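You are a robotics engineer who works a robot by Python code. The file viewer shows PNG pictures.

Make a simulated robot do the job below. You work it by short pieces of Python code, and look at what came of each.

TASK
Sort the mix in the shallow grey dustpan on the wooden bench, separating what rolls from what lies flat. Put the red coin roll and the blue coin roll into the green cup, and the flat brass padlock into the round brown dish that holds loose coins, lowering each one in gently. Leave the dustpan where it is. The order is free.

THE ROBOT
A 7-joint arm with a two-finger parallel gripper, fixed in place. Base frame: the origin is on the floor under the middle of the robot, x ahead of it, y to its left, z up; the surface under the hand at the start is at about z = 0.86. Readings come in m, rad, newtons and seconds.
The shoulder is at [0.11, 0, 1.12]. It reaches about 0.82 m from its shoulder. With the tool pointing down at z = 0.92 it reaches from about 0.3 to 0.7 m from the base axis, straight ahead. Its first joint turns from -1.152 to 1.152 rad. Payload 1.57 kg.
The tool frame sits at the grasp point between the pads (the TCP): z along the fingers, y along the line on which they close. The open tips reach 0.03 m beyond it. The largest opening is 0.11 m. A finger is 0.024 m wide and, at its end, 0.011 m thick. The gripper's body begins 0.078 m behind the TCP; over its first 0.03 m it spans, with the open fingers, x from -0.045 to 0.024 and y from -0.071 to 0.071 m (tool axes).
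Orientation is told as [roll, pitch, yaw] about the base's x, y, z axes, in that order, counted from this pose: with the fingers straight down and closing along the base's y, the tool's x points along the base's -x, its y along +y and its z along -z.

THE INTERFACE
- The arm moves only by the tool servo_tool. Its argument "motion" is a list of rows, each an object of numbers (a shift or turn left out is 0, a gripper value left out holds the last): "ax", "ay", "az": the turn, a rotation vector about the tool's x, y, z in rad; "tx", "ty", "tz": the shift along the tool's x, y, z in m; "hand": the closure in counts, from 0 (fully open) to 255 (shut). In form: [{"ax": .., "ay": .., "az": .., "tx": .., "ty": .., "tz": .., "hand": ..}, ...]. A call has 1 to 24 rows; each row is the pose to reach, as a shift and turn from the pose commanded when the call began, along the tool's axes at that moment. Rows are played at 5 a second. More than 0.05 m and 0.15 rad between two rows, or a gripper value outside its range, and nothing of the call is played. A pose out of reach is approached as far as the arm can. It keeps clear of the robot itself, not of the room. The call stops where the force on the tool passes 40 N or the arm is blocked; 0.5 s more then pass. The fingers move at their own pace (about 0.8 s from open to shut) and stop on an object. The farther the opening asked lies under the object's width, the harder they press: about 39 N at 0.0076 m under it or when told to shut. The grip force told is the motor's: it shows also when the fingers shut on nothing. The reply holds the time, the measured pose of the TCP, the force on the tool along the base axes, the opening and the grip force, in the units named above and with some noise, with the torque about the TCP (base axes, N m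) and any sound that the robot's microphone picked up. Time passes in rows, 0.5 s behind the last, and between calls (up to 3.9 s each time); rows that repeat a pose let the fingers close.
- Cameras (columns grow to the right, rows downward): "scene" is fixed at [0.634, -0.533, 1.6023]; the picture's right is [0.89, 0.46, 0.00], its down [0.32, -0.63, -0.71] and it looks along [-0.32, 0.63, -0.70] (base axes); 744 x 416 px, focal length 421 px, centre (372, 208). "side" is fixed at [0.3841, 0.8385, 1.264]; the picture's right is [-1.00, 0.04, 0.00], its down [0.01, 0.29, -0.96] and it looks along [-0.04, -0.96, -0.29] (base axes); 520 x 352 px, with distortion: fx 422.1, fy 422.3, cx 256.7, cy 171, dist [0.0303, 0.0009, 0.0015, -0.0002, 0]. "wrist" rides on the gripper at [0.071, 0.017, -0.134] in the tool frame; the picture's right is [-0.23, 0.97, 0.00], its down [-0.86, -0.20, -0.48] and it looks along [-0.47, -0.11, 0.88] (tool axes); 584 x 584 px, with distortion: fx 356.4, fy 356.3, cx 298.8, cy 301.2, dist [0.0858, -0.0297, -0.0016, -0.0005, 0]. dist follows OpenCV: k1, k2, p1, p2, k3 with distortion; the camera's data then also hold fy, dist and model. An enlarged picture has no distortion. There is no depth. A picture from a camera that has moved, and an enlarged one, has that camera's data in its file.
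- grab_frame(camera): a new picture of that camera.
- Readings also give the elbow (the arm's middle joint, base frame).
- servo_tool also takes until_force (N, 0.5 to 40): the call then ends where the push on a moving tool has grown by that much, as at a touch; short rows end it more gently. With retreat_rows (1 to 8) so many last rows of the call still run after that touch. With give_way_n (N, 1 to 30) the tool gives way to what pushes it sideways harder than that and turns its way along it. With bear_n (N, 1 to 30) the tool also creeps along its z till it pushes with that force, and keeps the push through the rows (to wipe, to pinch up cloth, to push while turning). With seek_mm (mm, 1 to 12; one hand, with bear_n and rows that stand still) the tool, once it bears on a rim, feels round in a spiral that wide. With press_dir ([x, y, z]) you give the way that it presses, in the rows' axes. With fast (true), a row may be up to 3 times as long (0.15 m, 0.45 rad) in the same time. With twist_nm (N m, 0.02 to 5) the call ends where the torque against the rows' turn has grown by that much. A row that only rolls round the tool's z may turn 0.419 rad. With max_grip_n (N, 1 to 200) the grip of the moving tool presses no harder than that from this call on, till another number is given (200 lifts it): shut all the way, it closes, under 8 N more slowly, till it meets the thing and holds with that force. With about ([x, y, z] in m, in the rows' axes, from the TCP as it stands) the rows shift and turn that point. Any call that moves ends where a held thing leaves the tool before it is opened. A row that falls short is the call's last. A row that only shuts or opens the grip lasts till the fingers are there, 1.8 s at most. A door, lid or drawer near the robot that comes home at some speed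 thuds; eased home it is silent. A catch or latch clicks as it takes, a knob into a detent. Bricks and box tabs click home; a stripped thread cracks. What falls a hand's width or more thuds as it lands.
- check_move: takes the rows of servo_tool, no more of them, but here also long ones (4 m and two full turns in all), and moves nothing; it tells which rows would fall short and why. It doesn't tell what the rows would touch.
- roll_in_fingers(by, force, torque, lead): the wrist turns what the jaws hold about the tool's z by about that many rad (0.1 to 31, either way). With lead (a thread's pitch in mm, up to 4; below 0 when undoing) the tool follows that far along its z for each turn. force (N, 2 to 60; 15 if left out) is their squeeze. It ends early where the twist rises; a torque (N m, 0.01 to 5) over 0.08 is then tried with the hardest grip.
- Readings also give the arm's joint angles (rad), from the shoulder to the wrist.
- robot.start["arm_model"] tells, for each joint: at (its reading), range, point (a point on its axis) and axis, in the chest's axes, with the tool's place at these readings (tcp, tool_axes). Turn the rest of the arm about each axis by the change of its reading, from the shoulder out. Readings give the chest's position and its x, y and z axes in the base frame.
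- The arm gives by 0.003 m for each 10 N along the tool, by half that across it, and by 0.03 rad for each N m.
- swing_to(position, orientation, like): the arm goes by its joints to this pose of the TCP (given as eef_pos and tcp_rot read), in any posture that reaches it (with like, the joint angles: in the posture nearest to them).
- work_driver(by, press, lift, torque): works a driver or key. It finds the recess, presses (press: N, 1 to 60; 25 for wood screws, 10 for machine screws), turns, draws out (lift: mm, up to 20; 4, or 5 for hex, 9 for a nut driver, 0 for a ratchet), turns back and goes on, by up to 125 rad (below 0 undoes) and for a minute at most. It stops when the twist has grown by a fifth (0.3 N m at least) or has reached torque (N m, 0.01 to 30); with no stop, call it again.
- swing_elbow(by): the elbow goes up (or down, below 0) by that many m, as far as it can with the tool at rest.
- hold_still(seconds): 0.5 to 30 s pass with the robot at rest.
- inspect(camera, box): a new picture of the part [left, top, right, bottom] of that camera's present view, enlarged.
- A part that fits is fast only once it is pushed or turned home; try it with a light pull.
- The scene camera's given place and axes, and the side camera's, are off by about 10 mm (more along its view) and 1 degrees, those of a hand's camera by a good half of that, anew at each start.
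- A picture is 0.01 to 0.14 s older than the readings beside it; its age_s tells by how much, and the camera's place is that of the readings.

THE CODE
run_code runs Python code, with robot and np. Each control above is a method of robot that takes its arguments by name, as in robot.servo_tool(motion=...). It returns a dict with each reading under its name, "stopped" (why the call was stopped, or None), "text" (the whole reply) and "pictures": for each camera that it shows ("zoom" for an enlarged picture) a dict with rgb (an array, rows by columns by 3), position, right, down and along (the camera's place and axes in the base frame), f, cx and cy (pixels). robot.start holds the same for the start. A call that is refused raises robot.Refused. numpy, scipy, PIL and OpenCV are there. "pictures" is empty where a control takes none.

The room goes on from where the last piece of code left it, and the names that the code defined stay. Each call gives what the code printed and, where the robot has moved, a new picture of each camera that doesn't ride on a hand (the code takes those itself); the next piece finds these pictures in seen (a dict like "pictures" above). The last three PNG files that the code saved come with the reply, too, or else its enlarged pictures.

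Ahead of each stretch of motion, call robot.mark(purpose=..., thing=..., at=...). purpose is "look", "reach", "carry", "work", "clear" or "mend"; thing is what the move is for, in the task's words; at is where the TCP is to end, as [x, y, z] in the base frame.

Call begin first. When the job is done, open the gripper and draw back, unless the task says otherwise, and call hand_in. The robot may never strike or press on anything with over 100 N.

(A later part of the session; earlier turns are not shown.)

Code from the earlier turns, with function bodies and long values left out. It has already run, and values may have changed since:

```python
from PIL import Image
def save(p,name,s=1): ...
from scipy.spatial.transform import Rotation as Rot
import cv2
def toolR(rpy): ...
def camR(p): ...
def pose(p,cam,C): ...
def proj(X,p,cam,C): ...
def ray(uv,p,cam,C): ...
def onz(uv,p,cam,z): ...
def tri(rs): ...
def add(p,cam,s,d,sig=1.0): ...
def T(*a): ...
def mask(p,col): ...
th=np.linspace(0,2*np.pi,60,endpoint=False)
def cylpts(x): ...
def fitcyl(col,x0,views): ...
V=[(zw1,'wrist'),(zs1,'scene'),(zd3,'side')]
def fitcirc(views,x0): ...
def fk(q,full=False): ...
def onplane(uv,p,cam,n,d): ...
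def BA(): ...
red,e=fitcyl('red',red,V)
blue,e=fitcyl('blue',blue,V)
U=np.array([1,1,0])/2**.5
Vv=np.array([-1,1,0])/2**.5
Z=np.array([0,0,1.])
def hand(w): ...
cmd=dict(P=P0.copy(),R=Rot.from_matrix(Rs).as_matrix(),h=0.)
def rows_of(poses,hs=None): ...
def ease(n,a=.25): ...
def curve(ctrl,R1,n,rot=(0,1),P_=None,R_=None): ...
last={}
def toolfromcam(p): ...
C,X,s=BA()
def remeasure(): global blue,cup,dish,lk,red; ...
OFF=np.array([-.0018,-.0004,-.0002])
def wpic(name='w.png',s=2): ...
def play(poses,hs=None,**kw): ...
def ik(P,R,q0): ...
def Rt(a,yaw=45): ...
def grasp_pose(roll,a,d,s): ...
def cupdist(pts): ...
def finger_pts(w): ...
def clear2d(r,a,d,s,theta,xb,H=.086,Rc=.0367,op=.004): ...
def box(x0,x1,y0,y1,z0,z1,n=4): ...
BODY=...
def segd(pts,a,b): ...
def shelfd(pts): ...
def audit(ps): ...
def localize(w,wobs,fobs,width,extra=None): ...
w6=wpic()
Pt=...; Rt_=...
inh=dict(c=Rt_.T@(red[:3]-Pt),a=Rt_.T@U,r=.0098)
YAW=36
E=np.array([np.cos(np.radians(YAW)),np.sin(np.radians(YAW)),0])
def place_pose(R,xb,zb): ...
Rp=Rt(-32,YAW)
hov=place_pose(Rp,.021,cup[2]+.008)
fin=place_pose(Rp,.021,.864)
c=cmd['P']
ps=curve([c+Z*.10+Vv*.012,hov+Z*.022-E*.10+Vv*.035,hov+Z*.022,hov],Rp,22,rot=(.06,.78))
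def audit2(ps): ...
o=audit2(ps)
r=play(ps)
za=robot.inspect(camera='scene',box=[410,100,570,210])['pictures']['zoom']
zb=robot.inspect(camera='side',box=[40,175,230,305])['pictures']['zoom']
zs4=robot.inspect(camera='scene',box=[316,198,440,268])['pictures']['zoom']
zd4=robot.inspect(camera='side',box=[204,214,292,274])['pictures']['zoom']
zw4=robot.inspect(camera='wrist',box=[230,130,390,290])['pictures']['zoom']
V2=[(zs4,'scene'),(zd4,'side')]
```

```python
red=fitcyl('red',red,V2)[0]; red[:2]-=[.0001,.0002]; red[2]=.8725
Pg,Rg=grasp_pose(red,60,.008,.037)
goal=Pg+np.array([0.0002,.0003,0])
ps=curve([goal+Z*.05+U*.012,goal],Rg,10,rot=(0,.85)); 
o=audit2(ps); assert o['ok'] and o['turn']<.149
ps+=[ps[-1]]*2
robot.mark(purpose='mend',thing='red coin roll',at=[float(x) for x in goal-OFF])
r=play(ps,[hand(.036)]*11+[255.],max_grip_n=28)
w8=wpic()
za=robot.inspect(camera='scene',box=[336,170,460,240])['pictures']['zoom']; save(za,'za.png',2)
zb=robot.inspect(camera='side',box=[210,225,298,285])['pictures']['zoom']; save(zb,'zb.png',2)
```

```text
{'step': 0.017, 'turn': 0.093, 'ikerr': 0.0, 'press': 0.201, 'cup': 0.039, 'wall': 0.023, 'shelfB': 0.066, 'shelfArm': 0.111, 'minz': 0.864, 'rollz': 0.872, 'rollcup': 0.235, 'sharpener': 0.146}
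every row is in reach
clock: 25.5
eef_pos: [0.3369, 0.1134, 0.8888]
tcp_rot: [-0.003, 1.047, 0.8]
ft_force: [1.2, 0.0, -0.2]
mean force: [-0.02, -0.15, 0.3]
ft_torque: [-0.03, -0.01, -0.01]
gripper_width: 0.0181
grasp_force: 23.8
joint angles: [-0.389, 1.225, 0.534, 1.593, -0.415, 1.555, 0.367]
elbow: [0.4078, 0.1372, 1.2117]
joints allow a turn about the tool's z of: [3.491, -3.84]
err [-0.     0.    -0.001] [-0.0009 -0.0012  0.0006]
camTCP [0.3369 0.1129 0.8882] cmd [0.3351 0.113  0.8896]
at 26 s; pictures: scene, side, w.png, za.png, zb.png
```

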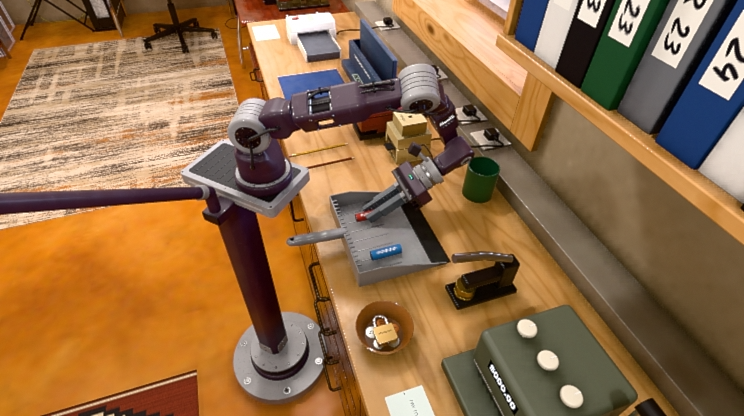

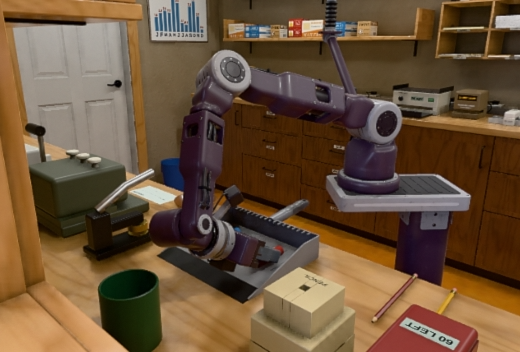

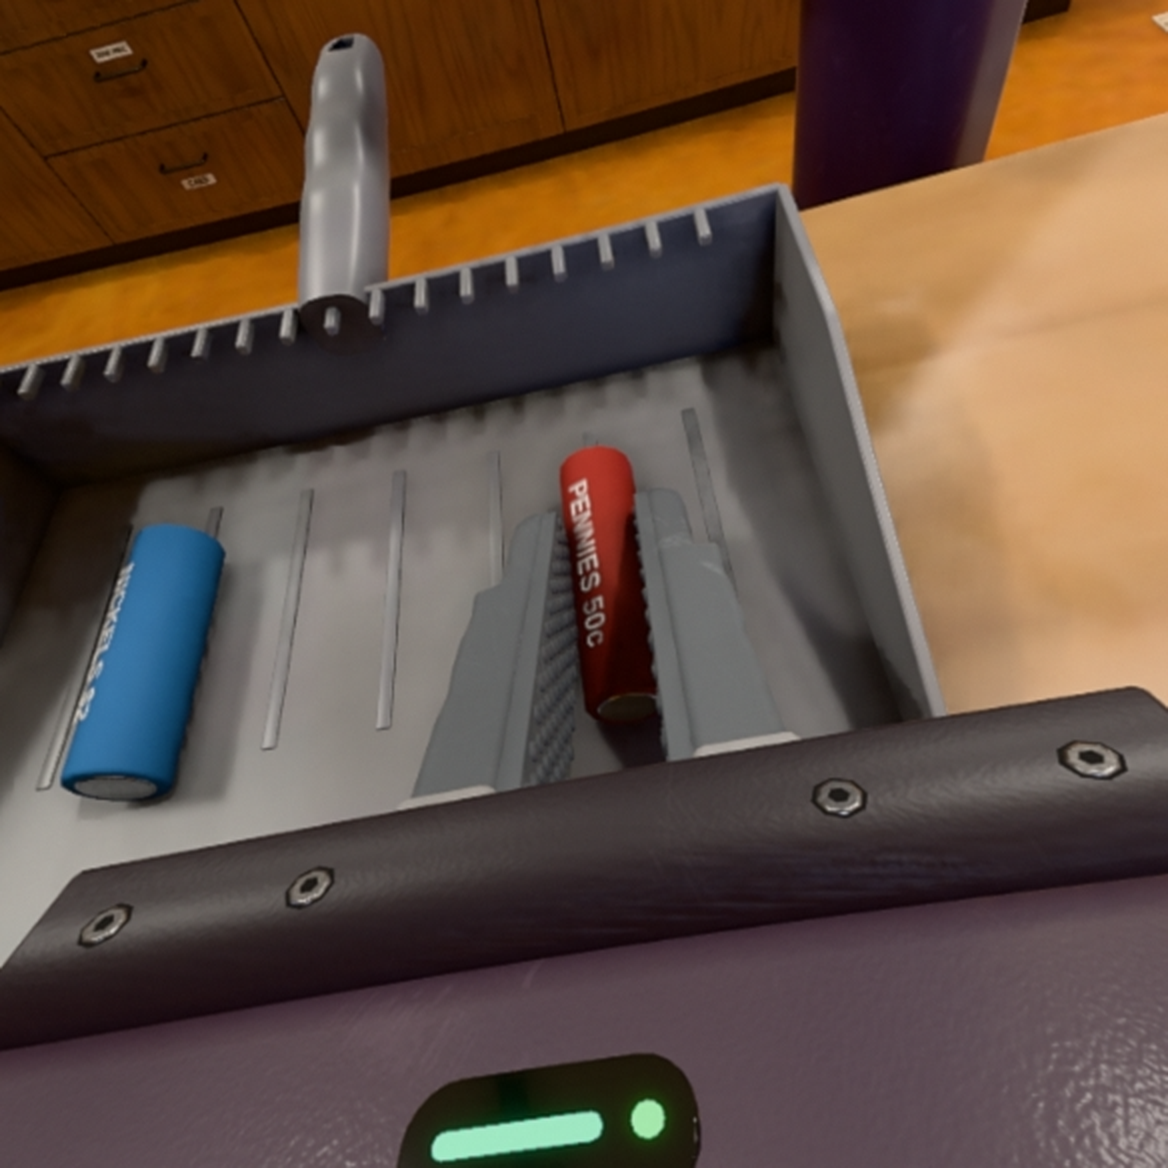

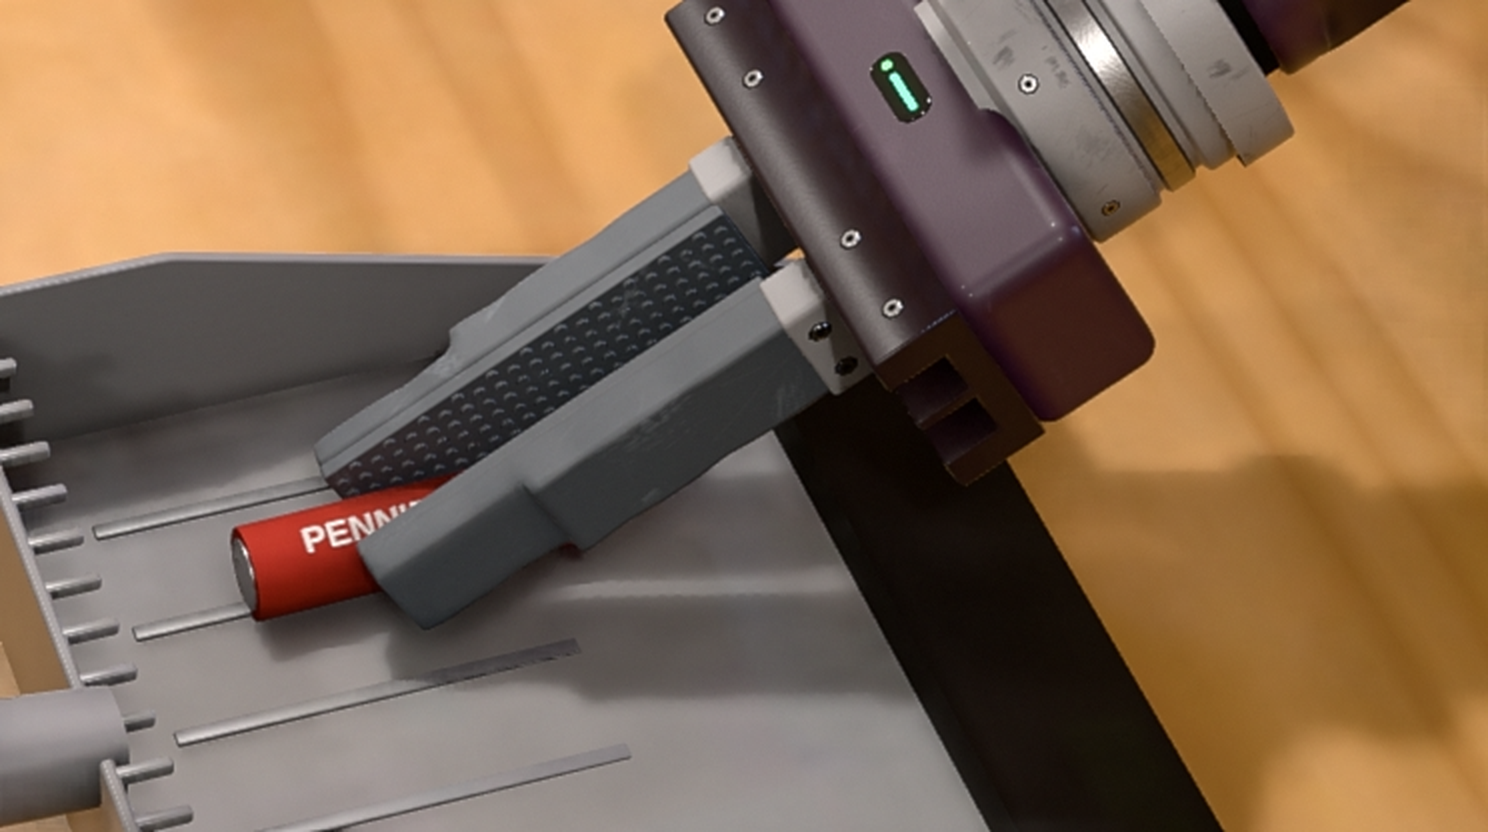

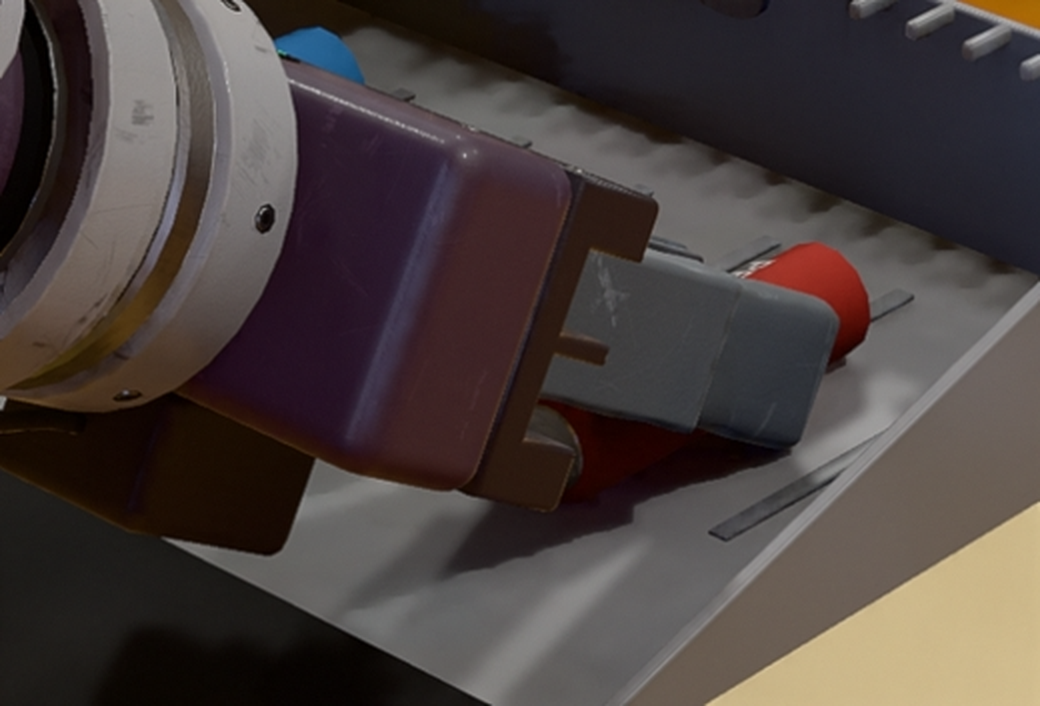

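```python
Pt,Rt_,wp=localize(w8,dict(r2=(591,434),r3=(494,452),r4=(400,471),r5=(307,490),r6=(217,508),f5=(268,748),f4=(383,728),f7=(44,789),tp=(785,184)),[(1,1,za,'scene',(325,476))],.018)
print(Pt-cmd['P'])
ua=np.array([np.cos(red[3]),np.sin(red[3]),0])
inh=dict(c=Rt_.T@(red[:3]-Pt),a=Rt_.T@ua,r=.0098); print(inh)
BX=[215,205,385,375]
k0=robot.inspect(camera='wrist',box=BX)['pictures']['zoom']
robot.mark(purpose='carry',thing='red coin roll',at=[float(cup[0]),float(cup[1]),.925])
ps=curve([cmd['P']+Z*.012],Rg,3)
r=play(ps)
k1=robot.inspect(camera='wrist',box=BX)['pictures']['zoom']
Image.fromarray(np.hstack([k0['rgb'],k1['rgb']])).save('k.png')
za=robot.inspect(camera='scene',box=[336,170,460,240])['pictures']['zoom']; save(za,'za.png',2)
```

```text
corr [-0.0022 -0.0004  0.0007  0.0045  0.0056 -0.0005] res [-0.8 -0.9 -0.5  0.6  0.4  0.6  1.5 -0.1  0.4 -0.5  0.5  0.3  0.2  0.7 -0.6 -0.8 -0.6 -0.3 -0.4  0.3]
[-0.0005 -0.0005 -0.0008]
{'c': array([-0.0058, -0.0002,  0.0227]), 'a': array([-0.4986, -0.0004, -0.8669]), 'r': 0.0098}
clock: 26.6
eef_pos: [0.3367, 0.1123, 0.9016]
tcp_rot: [-0.003, 1.047, 0.8]
ft_force: [0.2, 0.3, -1.3]
ft_torque: [0.03, -0.02, 0.03]
gripper_width: 0.0181
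grasp_force: 23.2
joint angles: [-0.386, 1.194, 0.539, 1.606, -0.401, 1.571, 0.363]
elbow: [0.4016, 0.1328, 1.2214]
joints allow a turn about the tool's z of: [3.491, -3.84]
err [-0.0002 -0.0011 -0.0002] [-0.0009 -0.0012  0.0006]
at 27 s; pictures: scene, side, k.png, za.png
```

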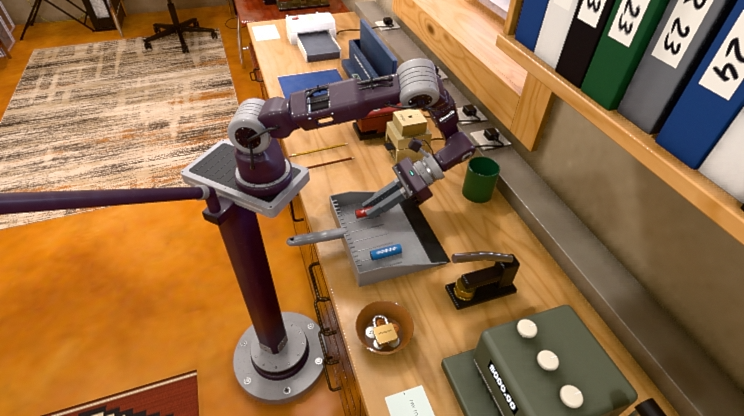

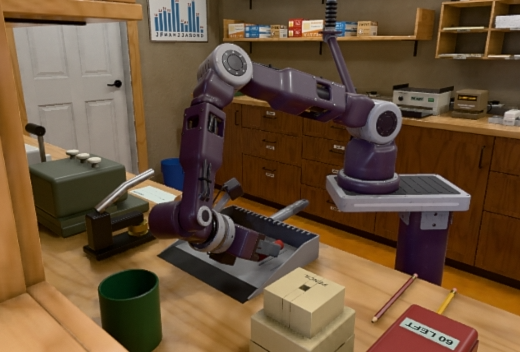

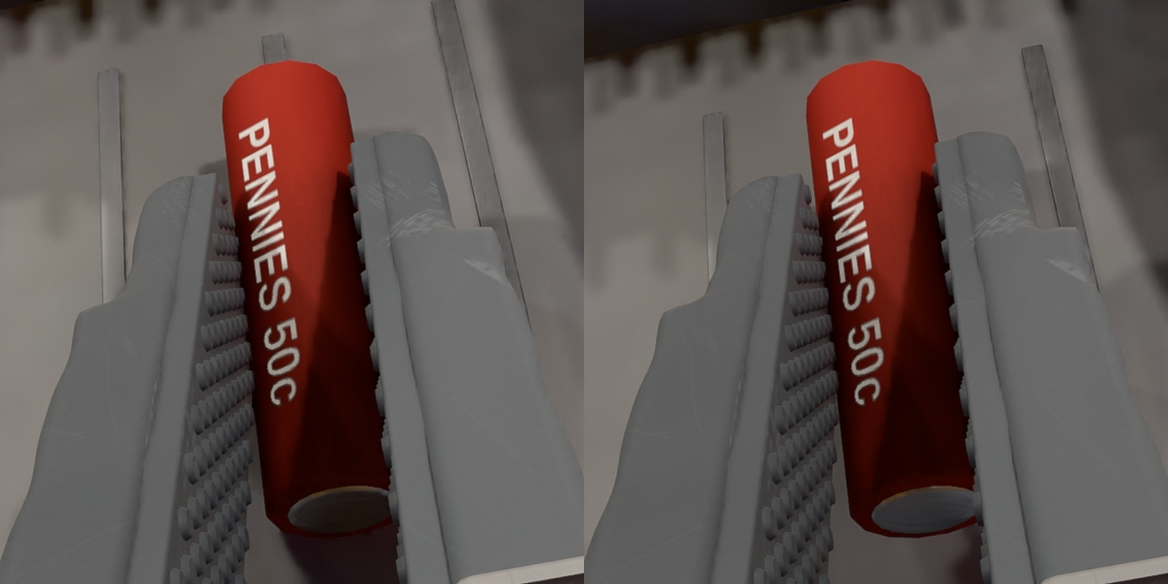

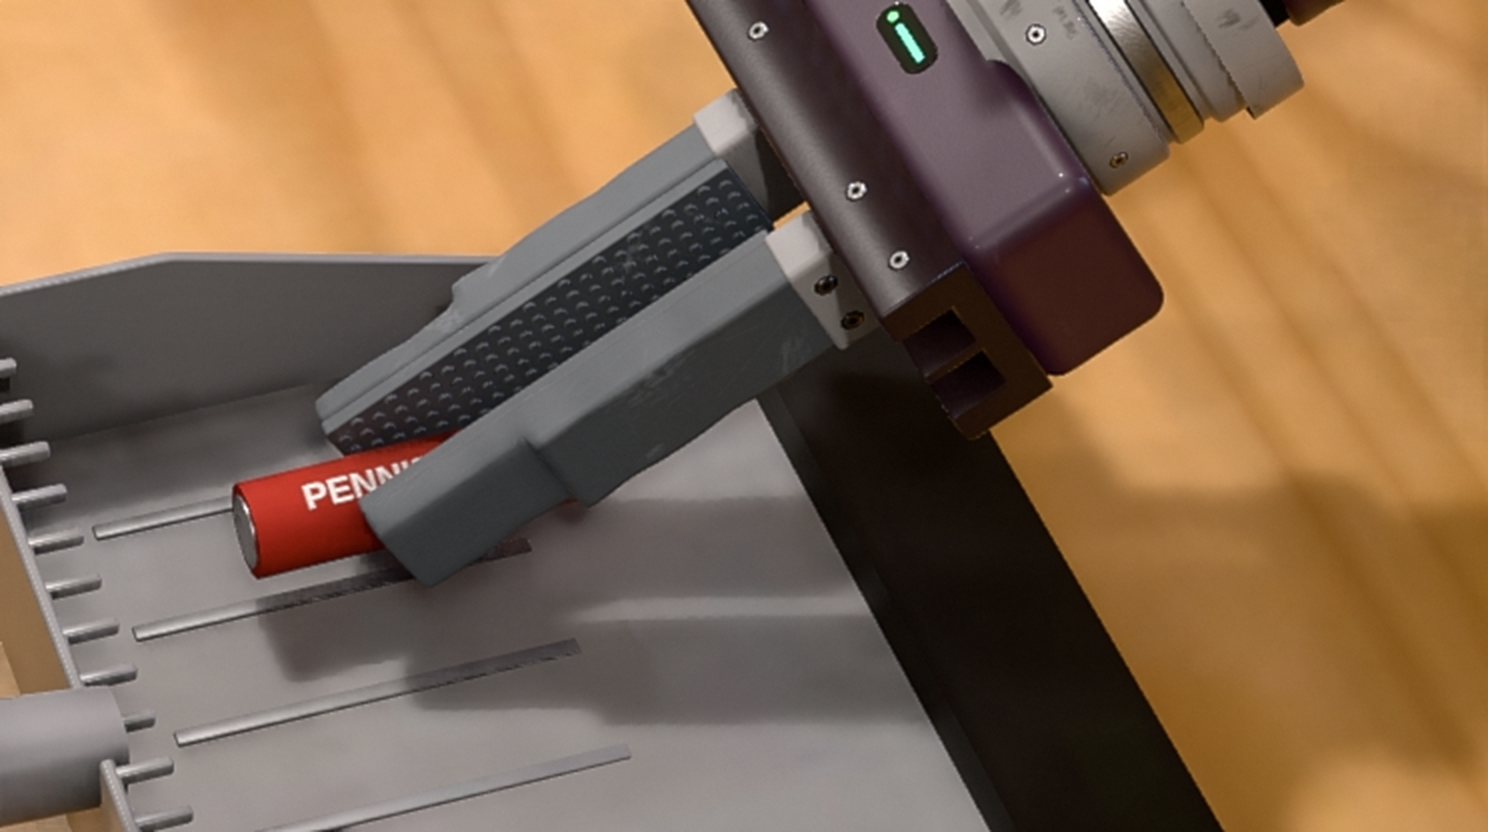

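```python
k2=robot.inspect(camera='wrist',box=BX)['pictures']['zoom']
m0,m2=mask(k0,'red'),mask(k2,'red'); print(m0.min(0),m2.min(0)); assert np.abs(m0.min(0)-m2.min(0)).max()<3
def roll_world(P,R):
    c=P+R@inh['c']; a=R@inh['a']; n=np.cross(a,Z); n/=np.linalg.norm(n); m=np.cross(a,n)
    ring=inh['r']*(np.outer(np.cos(th),n)+np.outer(np.sin(th),m)); return np.r_[c+a*.0347+ring,c-a*.0347+ring]
def lean_pose(R,xtop,zlow):
    W=roll_world(np.zeros(3),R); N=np.cross(Z,E)
    return np.r_[cup[:2],zlow]+E*(xtop-(W@E).max())-Z*W[:,2].min()
Rp=Rt(-9,YAW); hov=lean_pose(Rp,.032,cup[2]+.006); fin=lean_pose(Rp,.0355,.864); print(hov,fin)
c=cmd['P']
ps=curve([c+Z*.075+Vv*.01+U*.01,hov+Z*.018-E*.11+Vv*.035,hov+Z*.02,hov],Rp,19,rot=(.03,.75))
o=audit2(ps)
assert o['ok'] and o['turn']<.149 and o['shelfB']>.025 and o['shelfArm']>.075
r=play(ps)
w9=wpic()
za=robot.inspect(camera='scene',box=[410,100,570,210])['pictures']['zoom']; save(za,'za.png',2)
zb=robot.inspect(camera='side',box=[40,175,230,305])['pictures']['zoom']; save(zb,'zb.png',2)
```

```text
[222.  60.] [222.  60.]
[0.5328 0.3156 1.0123] [0.5357 0.3176 0.9215]
{'step': 0.025, 'turn': 0.116, 'ikerr': 0.0, 'press': 0.202, 'cup': 0.032, 'wall': 0.021, 'shelfB': 0.034, 'shelfArm': 0.082, 'minz': 0.879, 'rollz': 0.888, 'rollcup': 0.009, 'sharpener': 0.139}
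every row is in reach
clock: 30.8
eef_pos: [0.5343, 0.3175, 1.0121]
tcp_rot: [0.0, -0.157, 0.631]
ft_force: [-0.6, 0.3, -2.0]
ft_torque: [0.03, 0.0, 0.03]
gripper_width: 0.0181
grasp_force: 23.0
joint angles: [-0.407, 0.829, 0.616, 1.361, -0.583, 0.965, 0.504]
elbow: [0.3474, 0.1161, 1.3308]
joints allow a turn about the tool's z of: [3.316, -3.84]
err [-0.0003  0.0015 -0.0004] [-0.      0.0001  0.0027]
camTCP [0.5337 0.3175 1.0125] cmd [0.5328 0.3156 1.0123]
at 31 s; pictures: scene, side, w.png, za.png, zb.png
```

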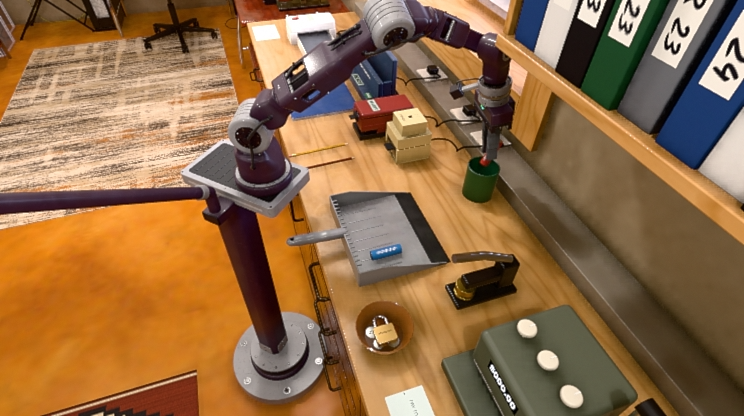

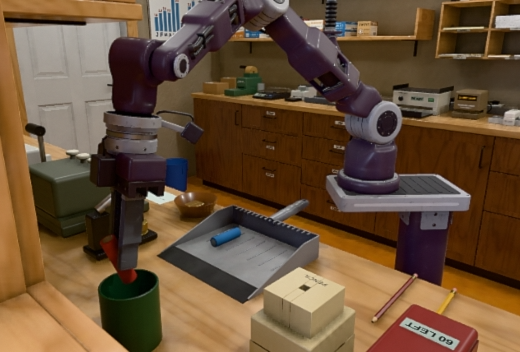

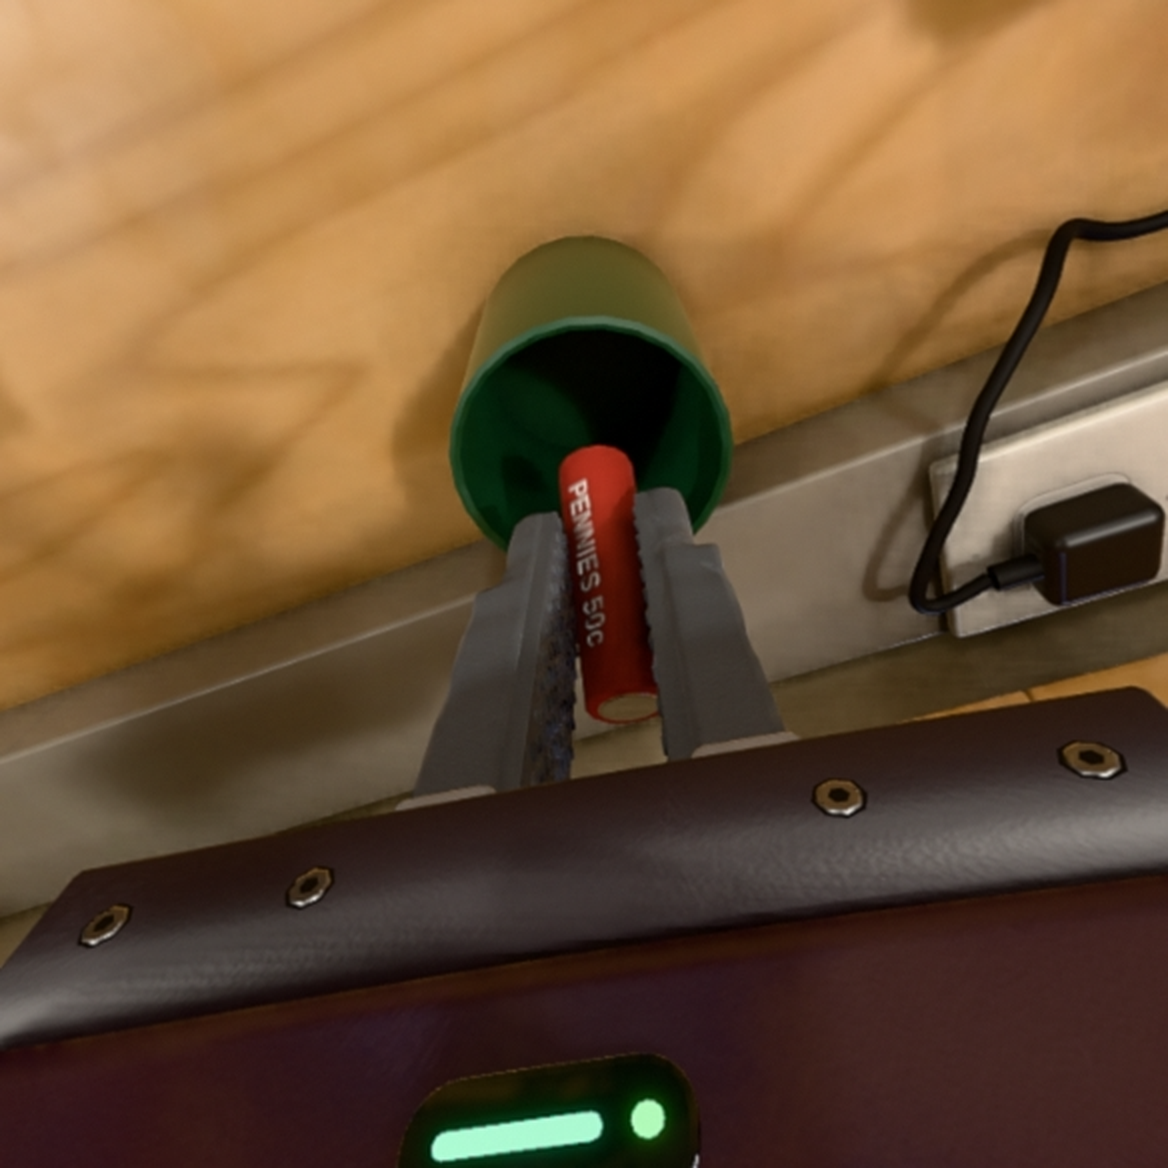

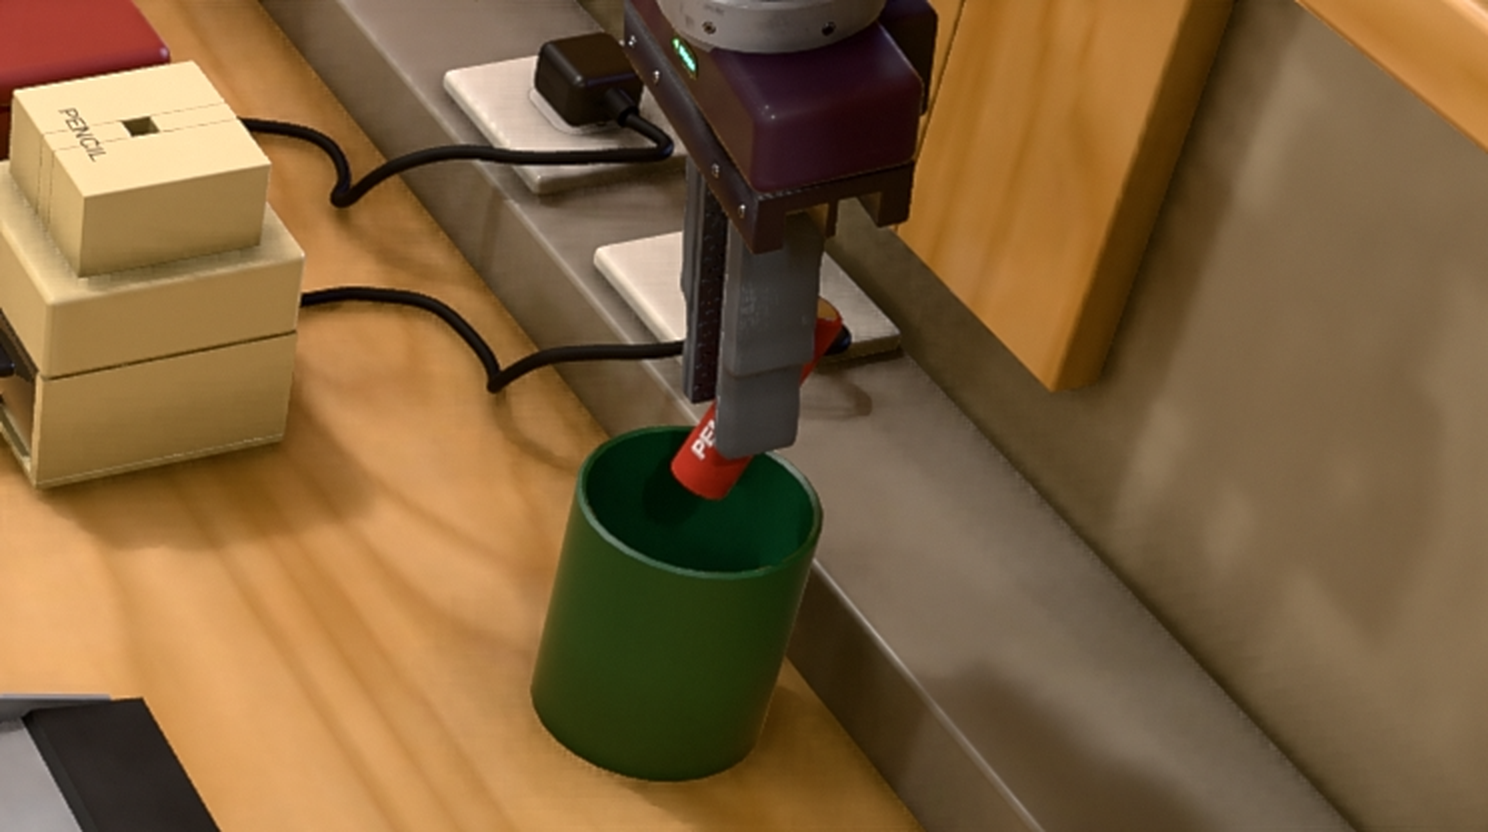

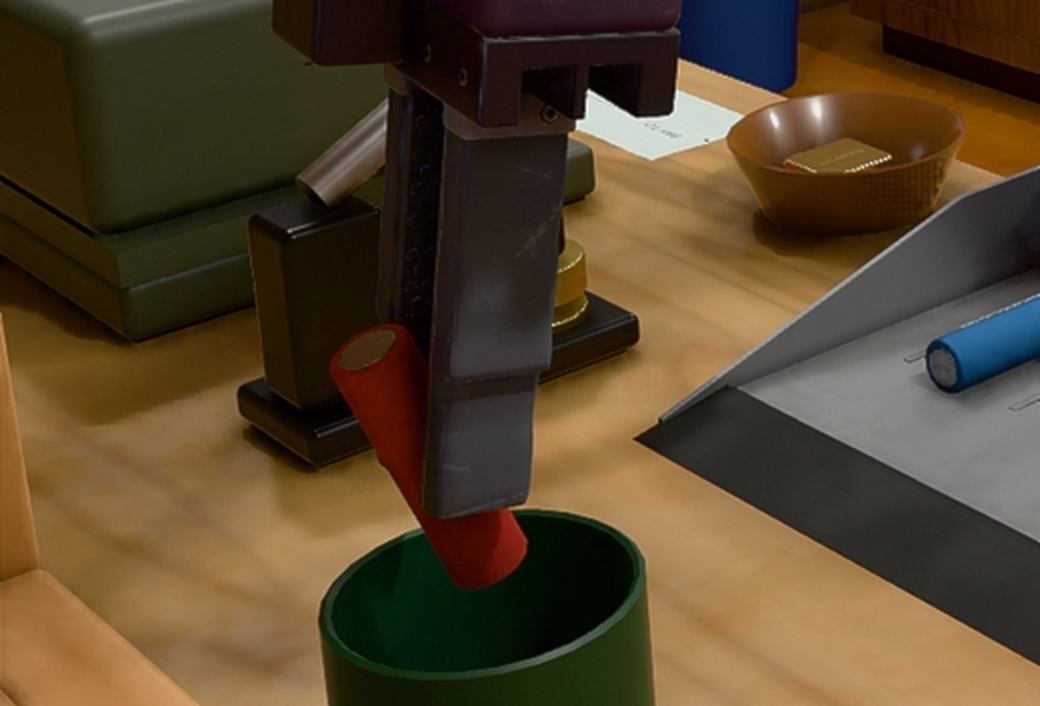

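```python
def colmask(p,col):
    h=cv2.cvtColor(p['rgb'],cv2.COLOR_RGB2HSV).astype(int)
    if col=='red': m=((h[...,0]<7)|(h[...,0]>172))&(h[...,1]>150)&(h[...,2]>45)
    else: m=(h[...,0]>95)&(h[...,0]<112)&(h[...,1]>140)&(h[...,2]>30)
    return cv2.morphologyEx(m.astype(np.uint8),cv2.MORPH_OPEN,np.ones((2,2),np.uint8))
def overlay(p,cam,sets,name,s=2,gain=1):
    im=cv2.resize((255*(p['rgb']/255.)**(1/gain)).astype(np.uint8),None,fx=s,fy=s,interpolation=cv2.INTER_CUBIC)
    for pts,col in sets:
        for uv in proj(pts,p,cam,C): cv2.circle(im,(int(round(uv[0]*s)),int(round(uv[1]*s))),1,col,-1)
    Image.fromarray(im).save(name)
def ringpts(r,z): return np.c_[cup[0]+r*np.cos(th),cup[1]+r*np.sin(th),np.full(len(th),z)]
zw=robot.inspect(camera='wrist',box=[205,105,395,295])['pictures']['zoom']
Pn,Rn=toolfromcam(w9); W=roll_world(Pn,Rn)
sets=[(W,(255,255,0)),(ringpts(.037,cup[2]),(0,255,255))]
overlay(zw,'wrist',sets+[(ringpts(.037,.864),(255,0,255))],'o1.png',gain=1.8); overlay(za,'scene',sets,'o2.png'); overlay(zb,'side',sets,'o3.png')
```

```text
at 31 s; pictures: o1.png, o2.png, o3.png
```

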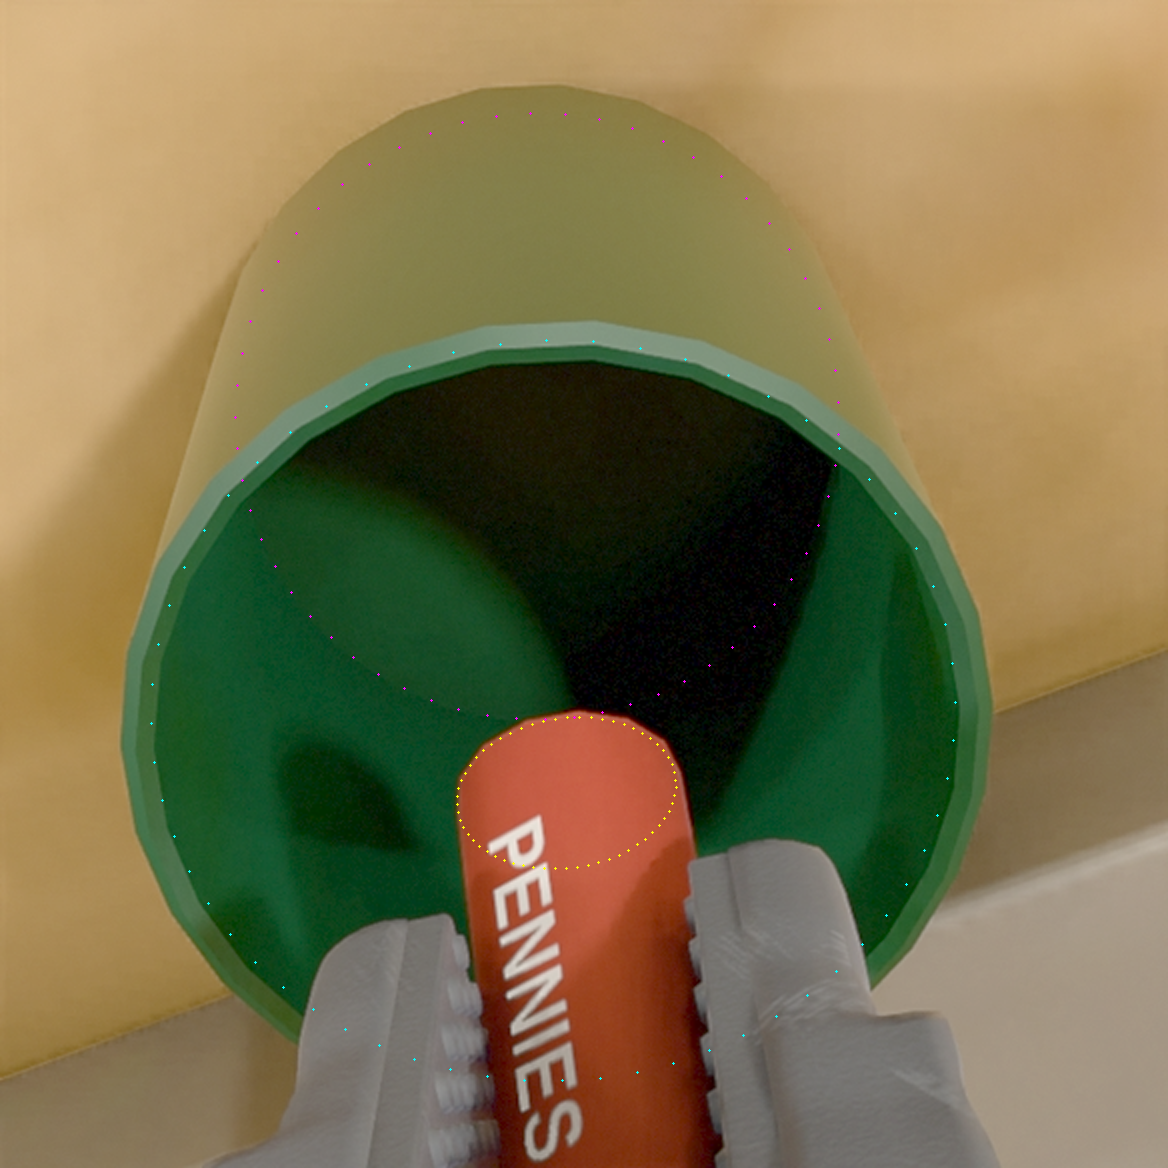

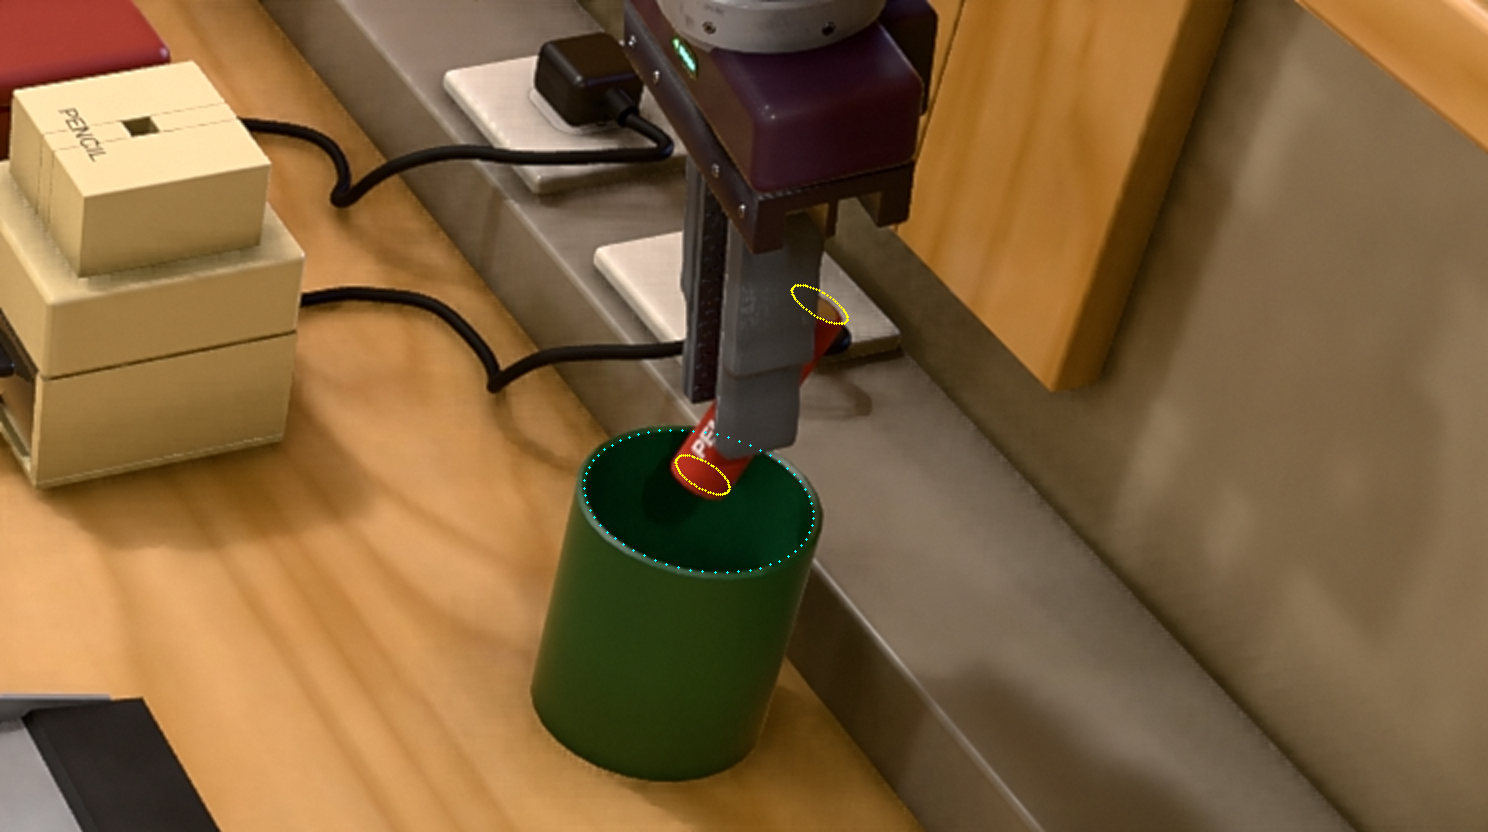

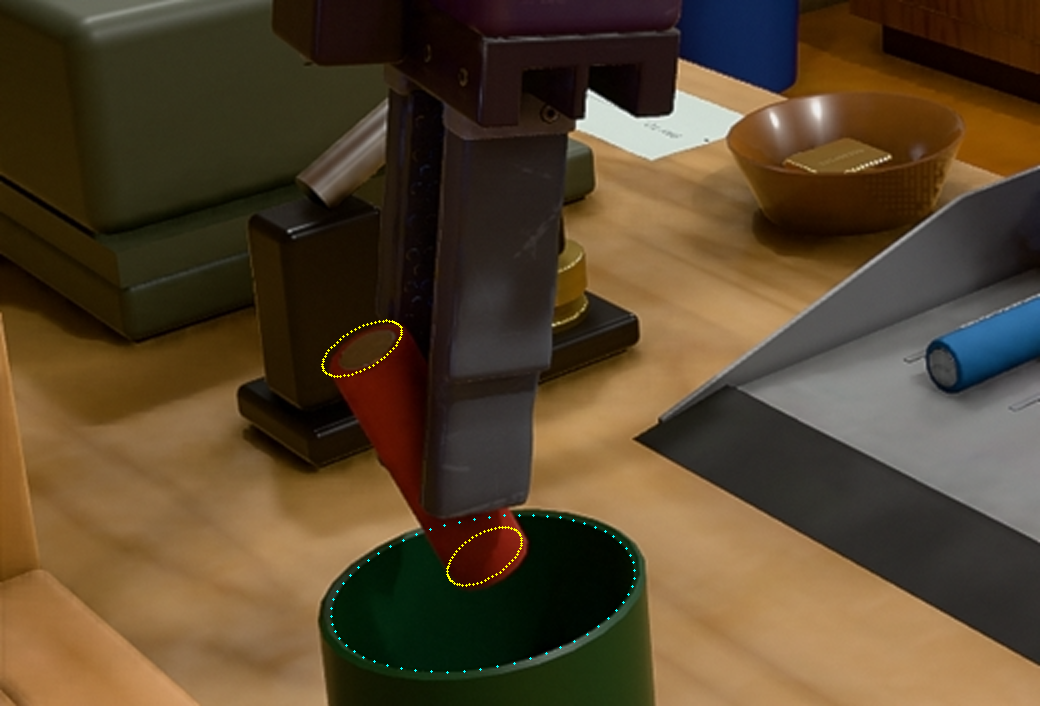

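```python
ERRC=np.array([-.0003,.001,-.0003])
mid=lean_pose(Rp,.033,.89)-ERRC; low=lean_pose(Rp,.0345,.873)-ERRC; fin=lean_pose(Rp,.0355,.864)-ERRC
r=play(curve([mid,low],Rp,9))
if not r['stopped'] and np.linalg.norm(np.array(r['ft_force'])-[0,0,-1.2])<3:
    dz=np.cumsum([.002,.002,.0015,.001,.001]+[.0007]*9); d_xy=(fin-low)*[1,1,0]
    r=play([(low+d_xy*min(1,(i+1)/3)-Z*d_,Rp) for i,d_ in enumerate(dz)],until_force=2.0)
print(cmd['P'],fin)
zw=robot.inspect(camera='wrist',box=[170,150,430,410])['pictures']['zoom']; overlay(zw,'wrist',[],'o1.png',gain=1.8)
za=robot.inspect(camera='scene',box=[420,135,544,205])['pictures']['zoom']; overlay(za,'scene',[(ringpts(.037,cup[2]),(0,255,255))],'o2.png',gain=1.8)
zb=robot.inspect(camera='side',box=[70,240,190,322])['pictures']['zoom']; overlay(zb,'side',[(ringpts(.037,cup[2]),(0,255,255))],'o3.png',gain=1.8)
```

```text
clock: 32.8
eef_pos: [0.5363, 0.317, 0.9313]
tcp_rot: [0.0, -0.157, 0.631]
ft_force: [1.0, -0.1, -1.6]
ft_torque: [-0.02, 0.02, -0.04]
gripper_width: 0.0181
grasp_force: 23.5
joint angles: [-0.443, 0.948, 0.511, 1.452, -0.648, 0.749, 0.567]
elbow: [0.3617, 0.1337, 1.299]
joints allow a turn about the tool's z of: [3.491, -3.84]
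err [-0.0007  0.0005  0.0003] [-0.      0.0001  0.0027]
clock: 35.2
eef_pos: [0.537, 0.3189, 0.9212]
tcp_rot: [0.0, -0.157, 0.631]
ft_force: [-0.2, 0.1, 0.2]
ft_torque: [-0.03, -0.01, -0.01]
gripper_width: 0.0181
grasp_force: 23.5
joint angles: [-0.45, 0.965, 0.499, 1.452, -0.656, 0.728, 0.574]
elbow: [0.3666, 0.1348, 1.2916]
joints allow a turn about the tool's z of: [3.316, -3.84]
stopped in row 10: the force on the tool changed by as much as was asked; the commanded pose now lies on the row's line, as far along as the tool got
err [-0.0008  0.0019 -0.    ] [-0.      0.0001  0.0027]
[0.536  0.3166 0.921 ] [0.536  0.3166 0.9218]
at 35 s; pictures: scene, side, o1.png, o2.png, o3.png
```

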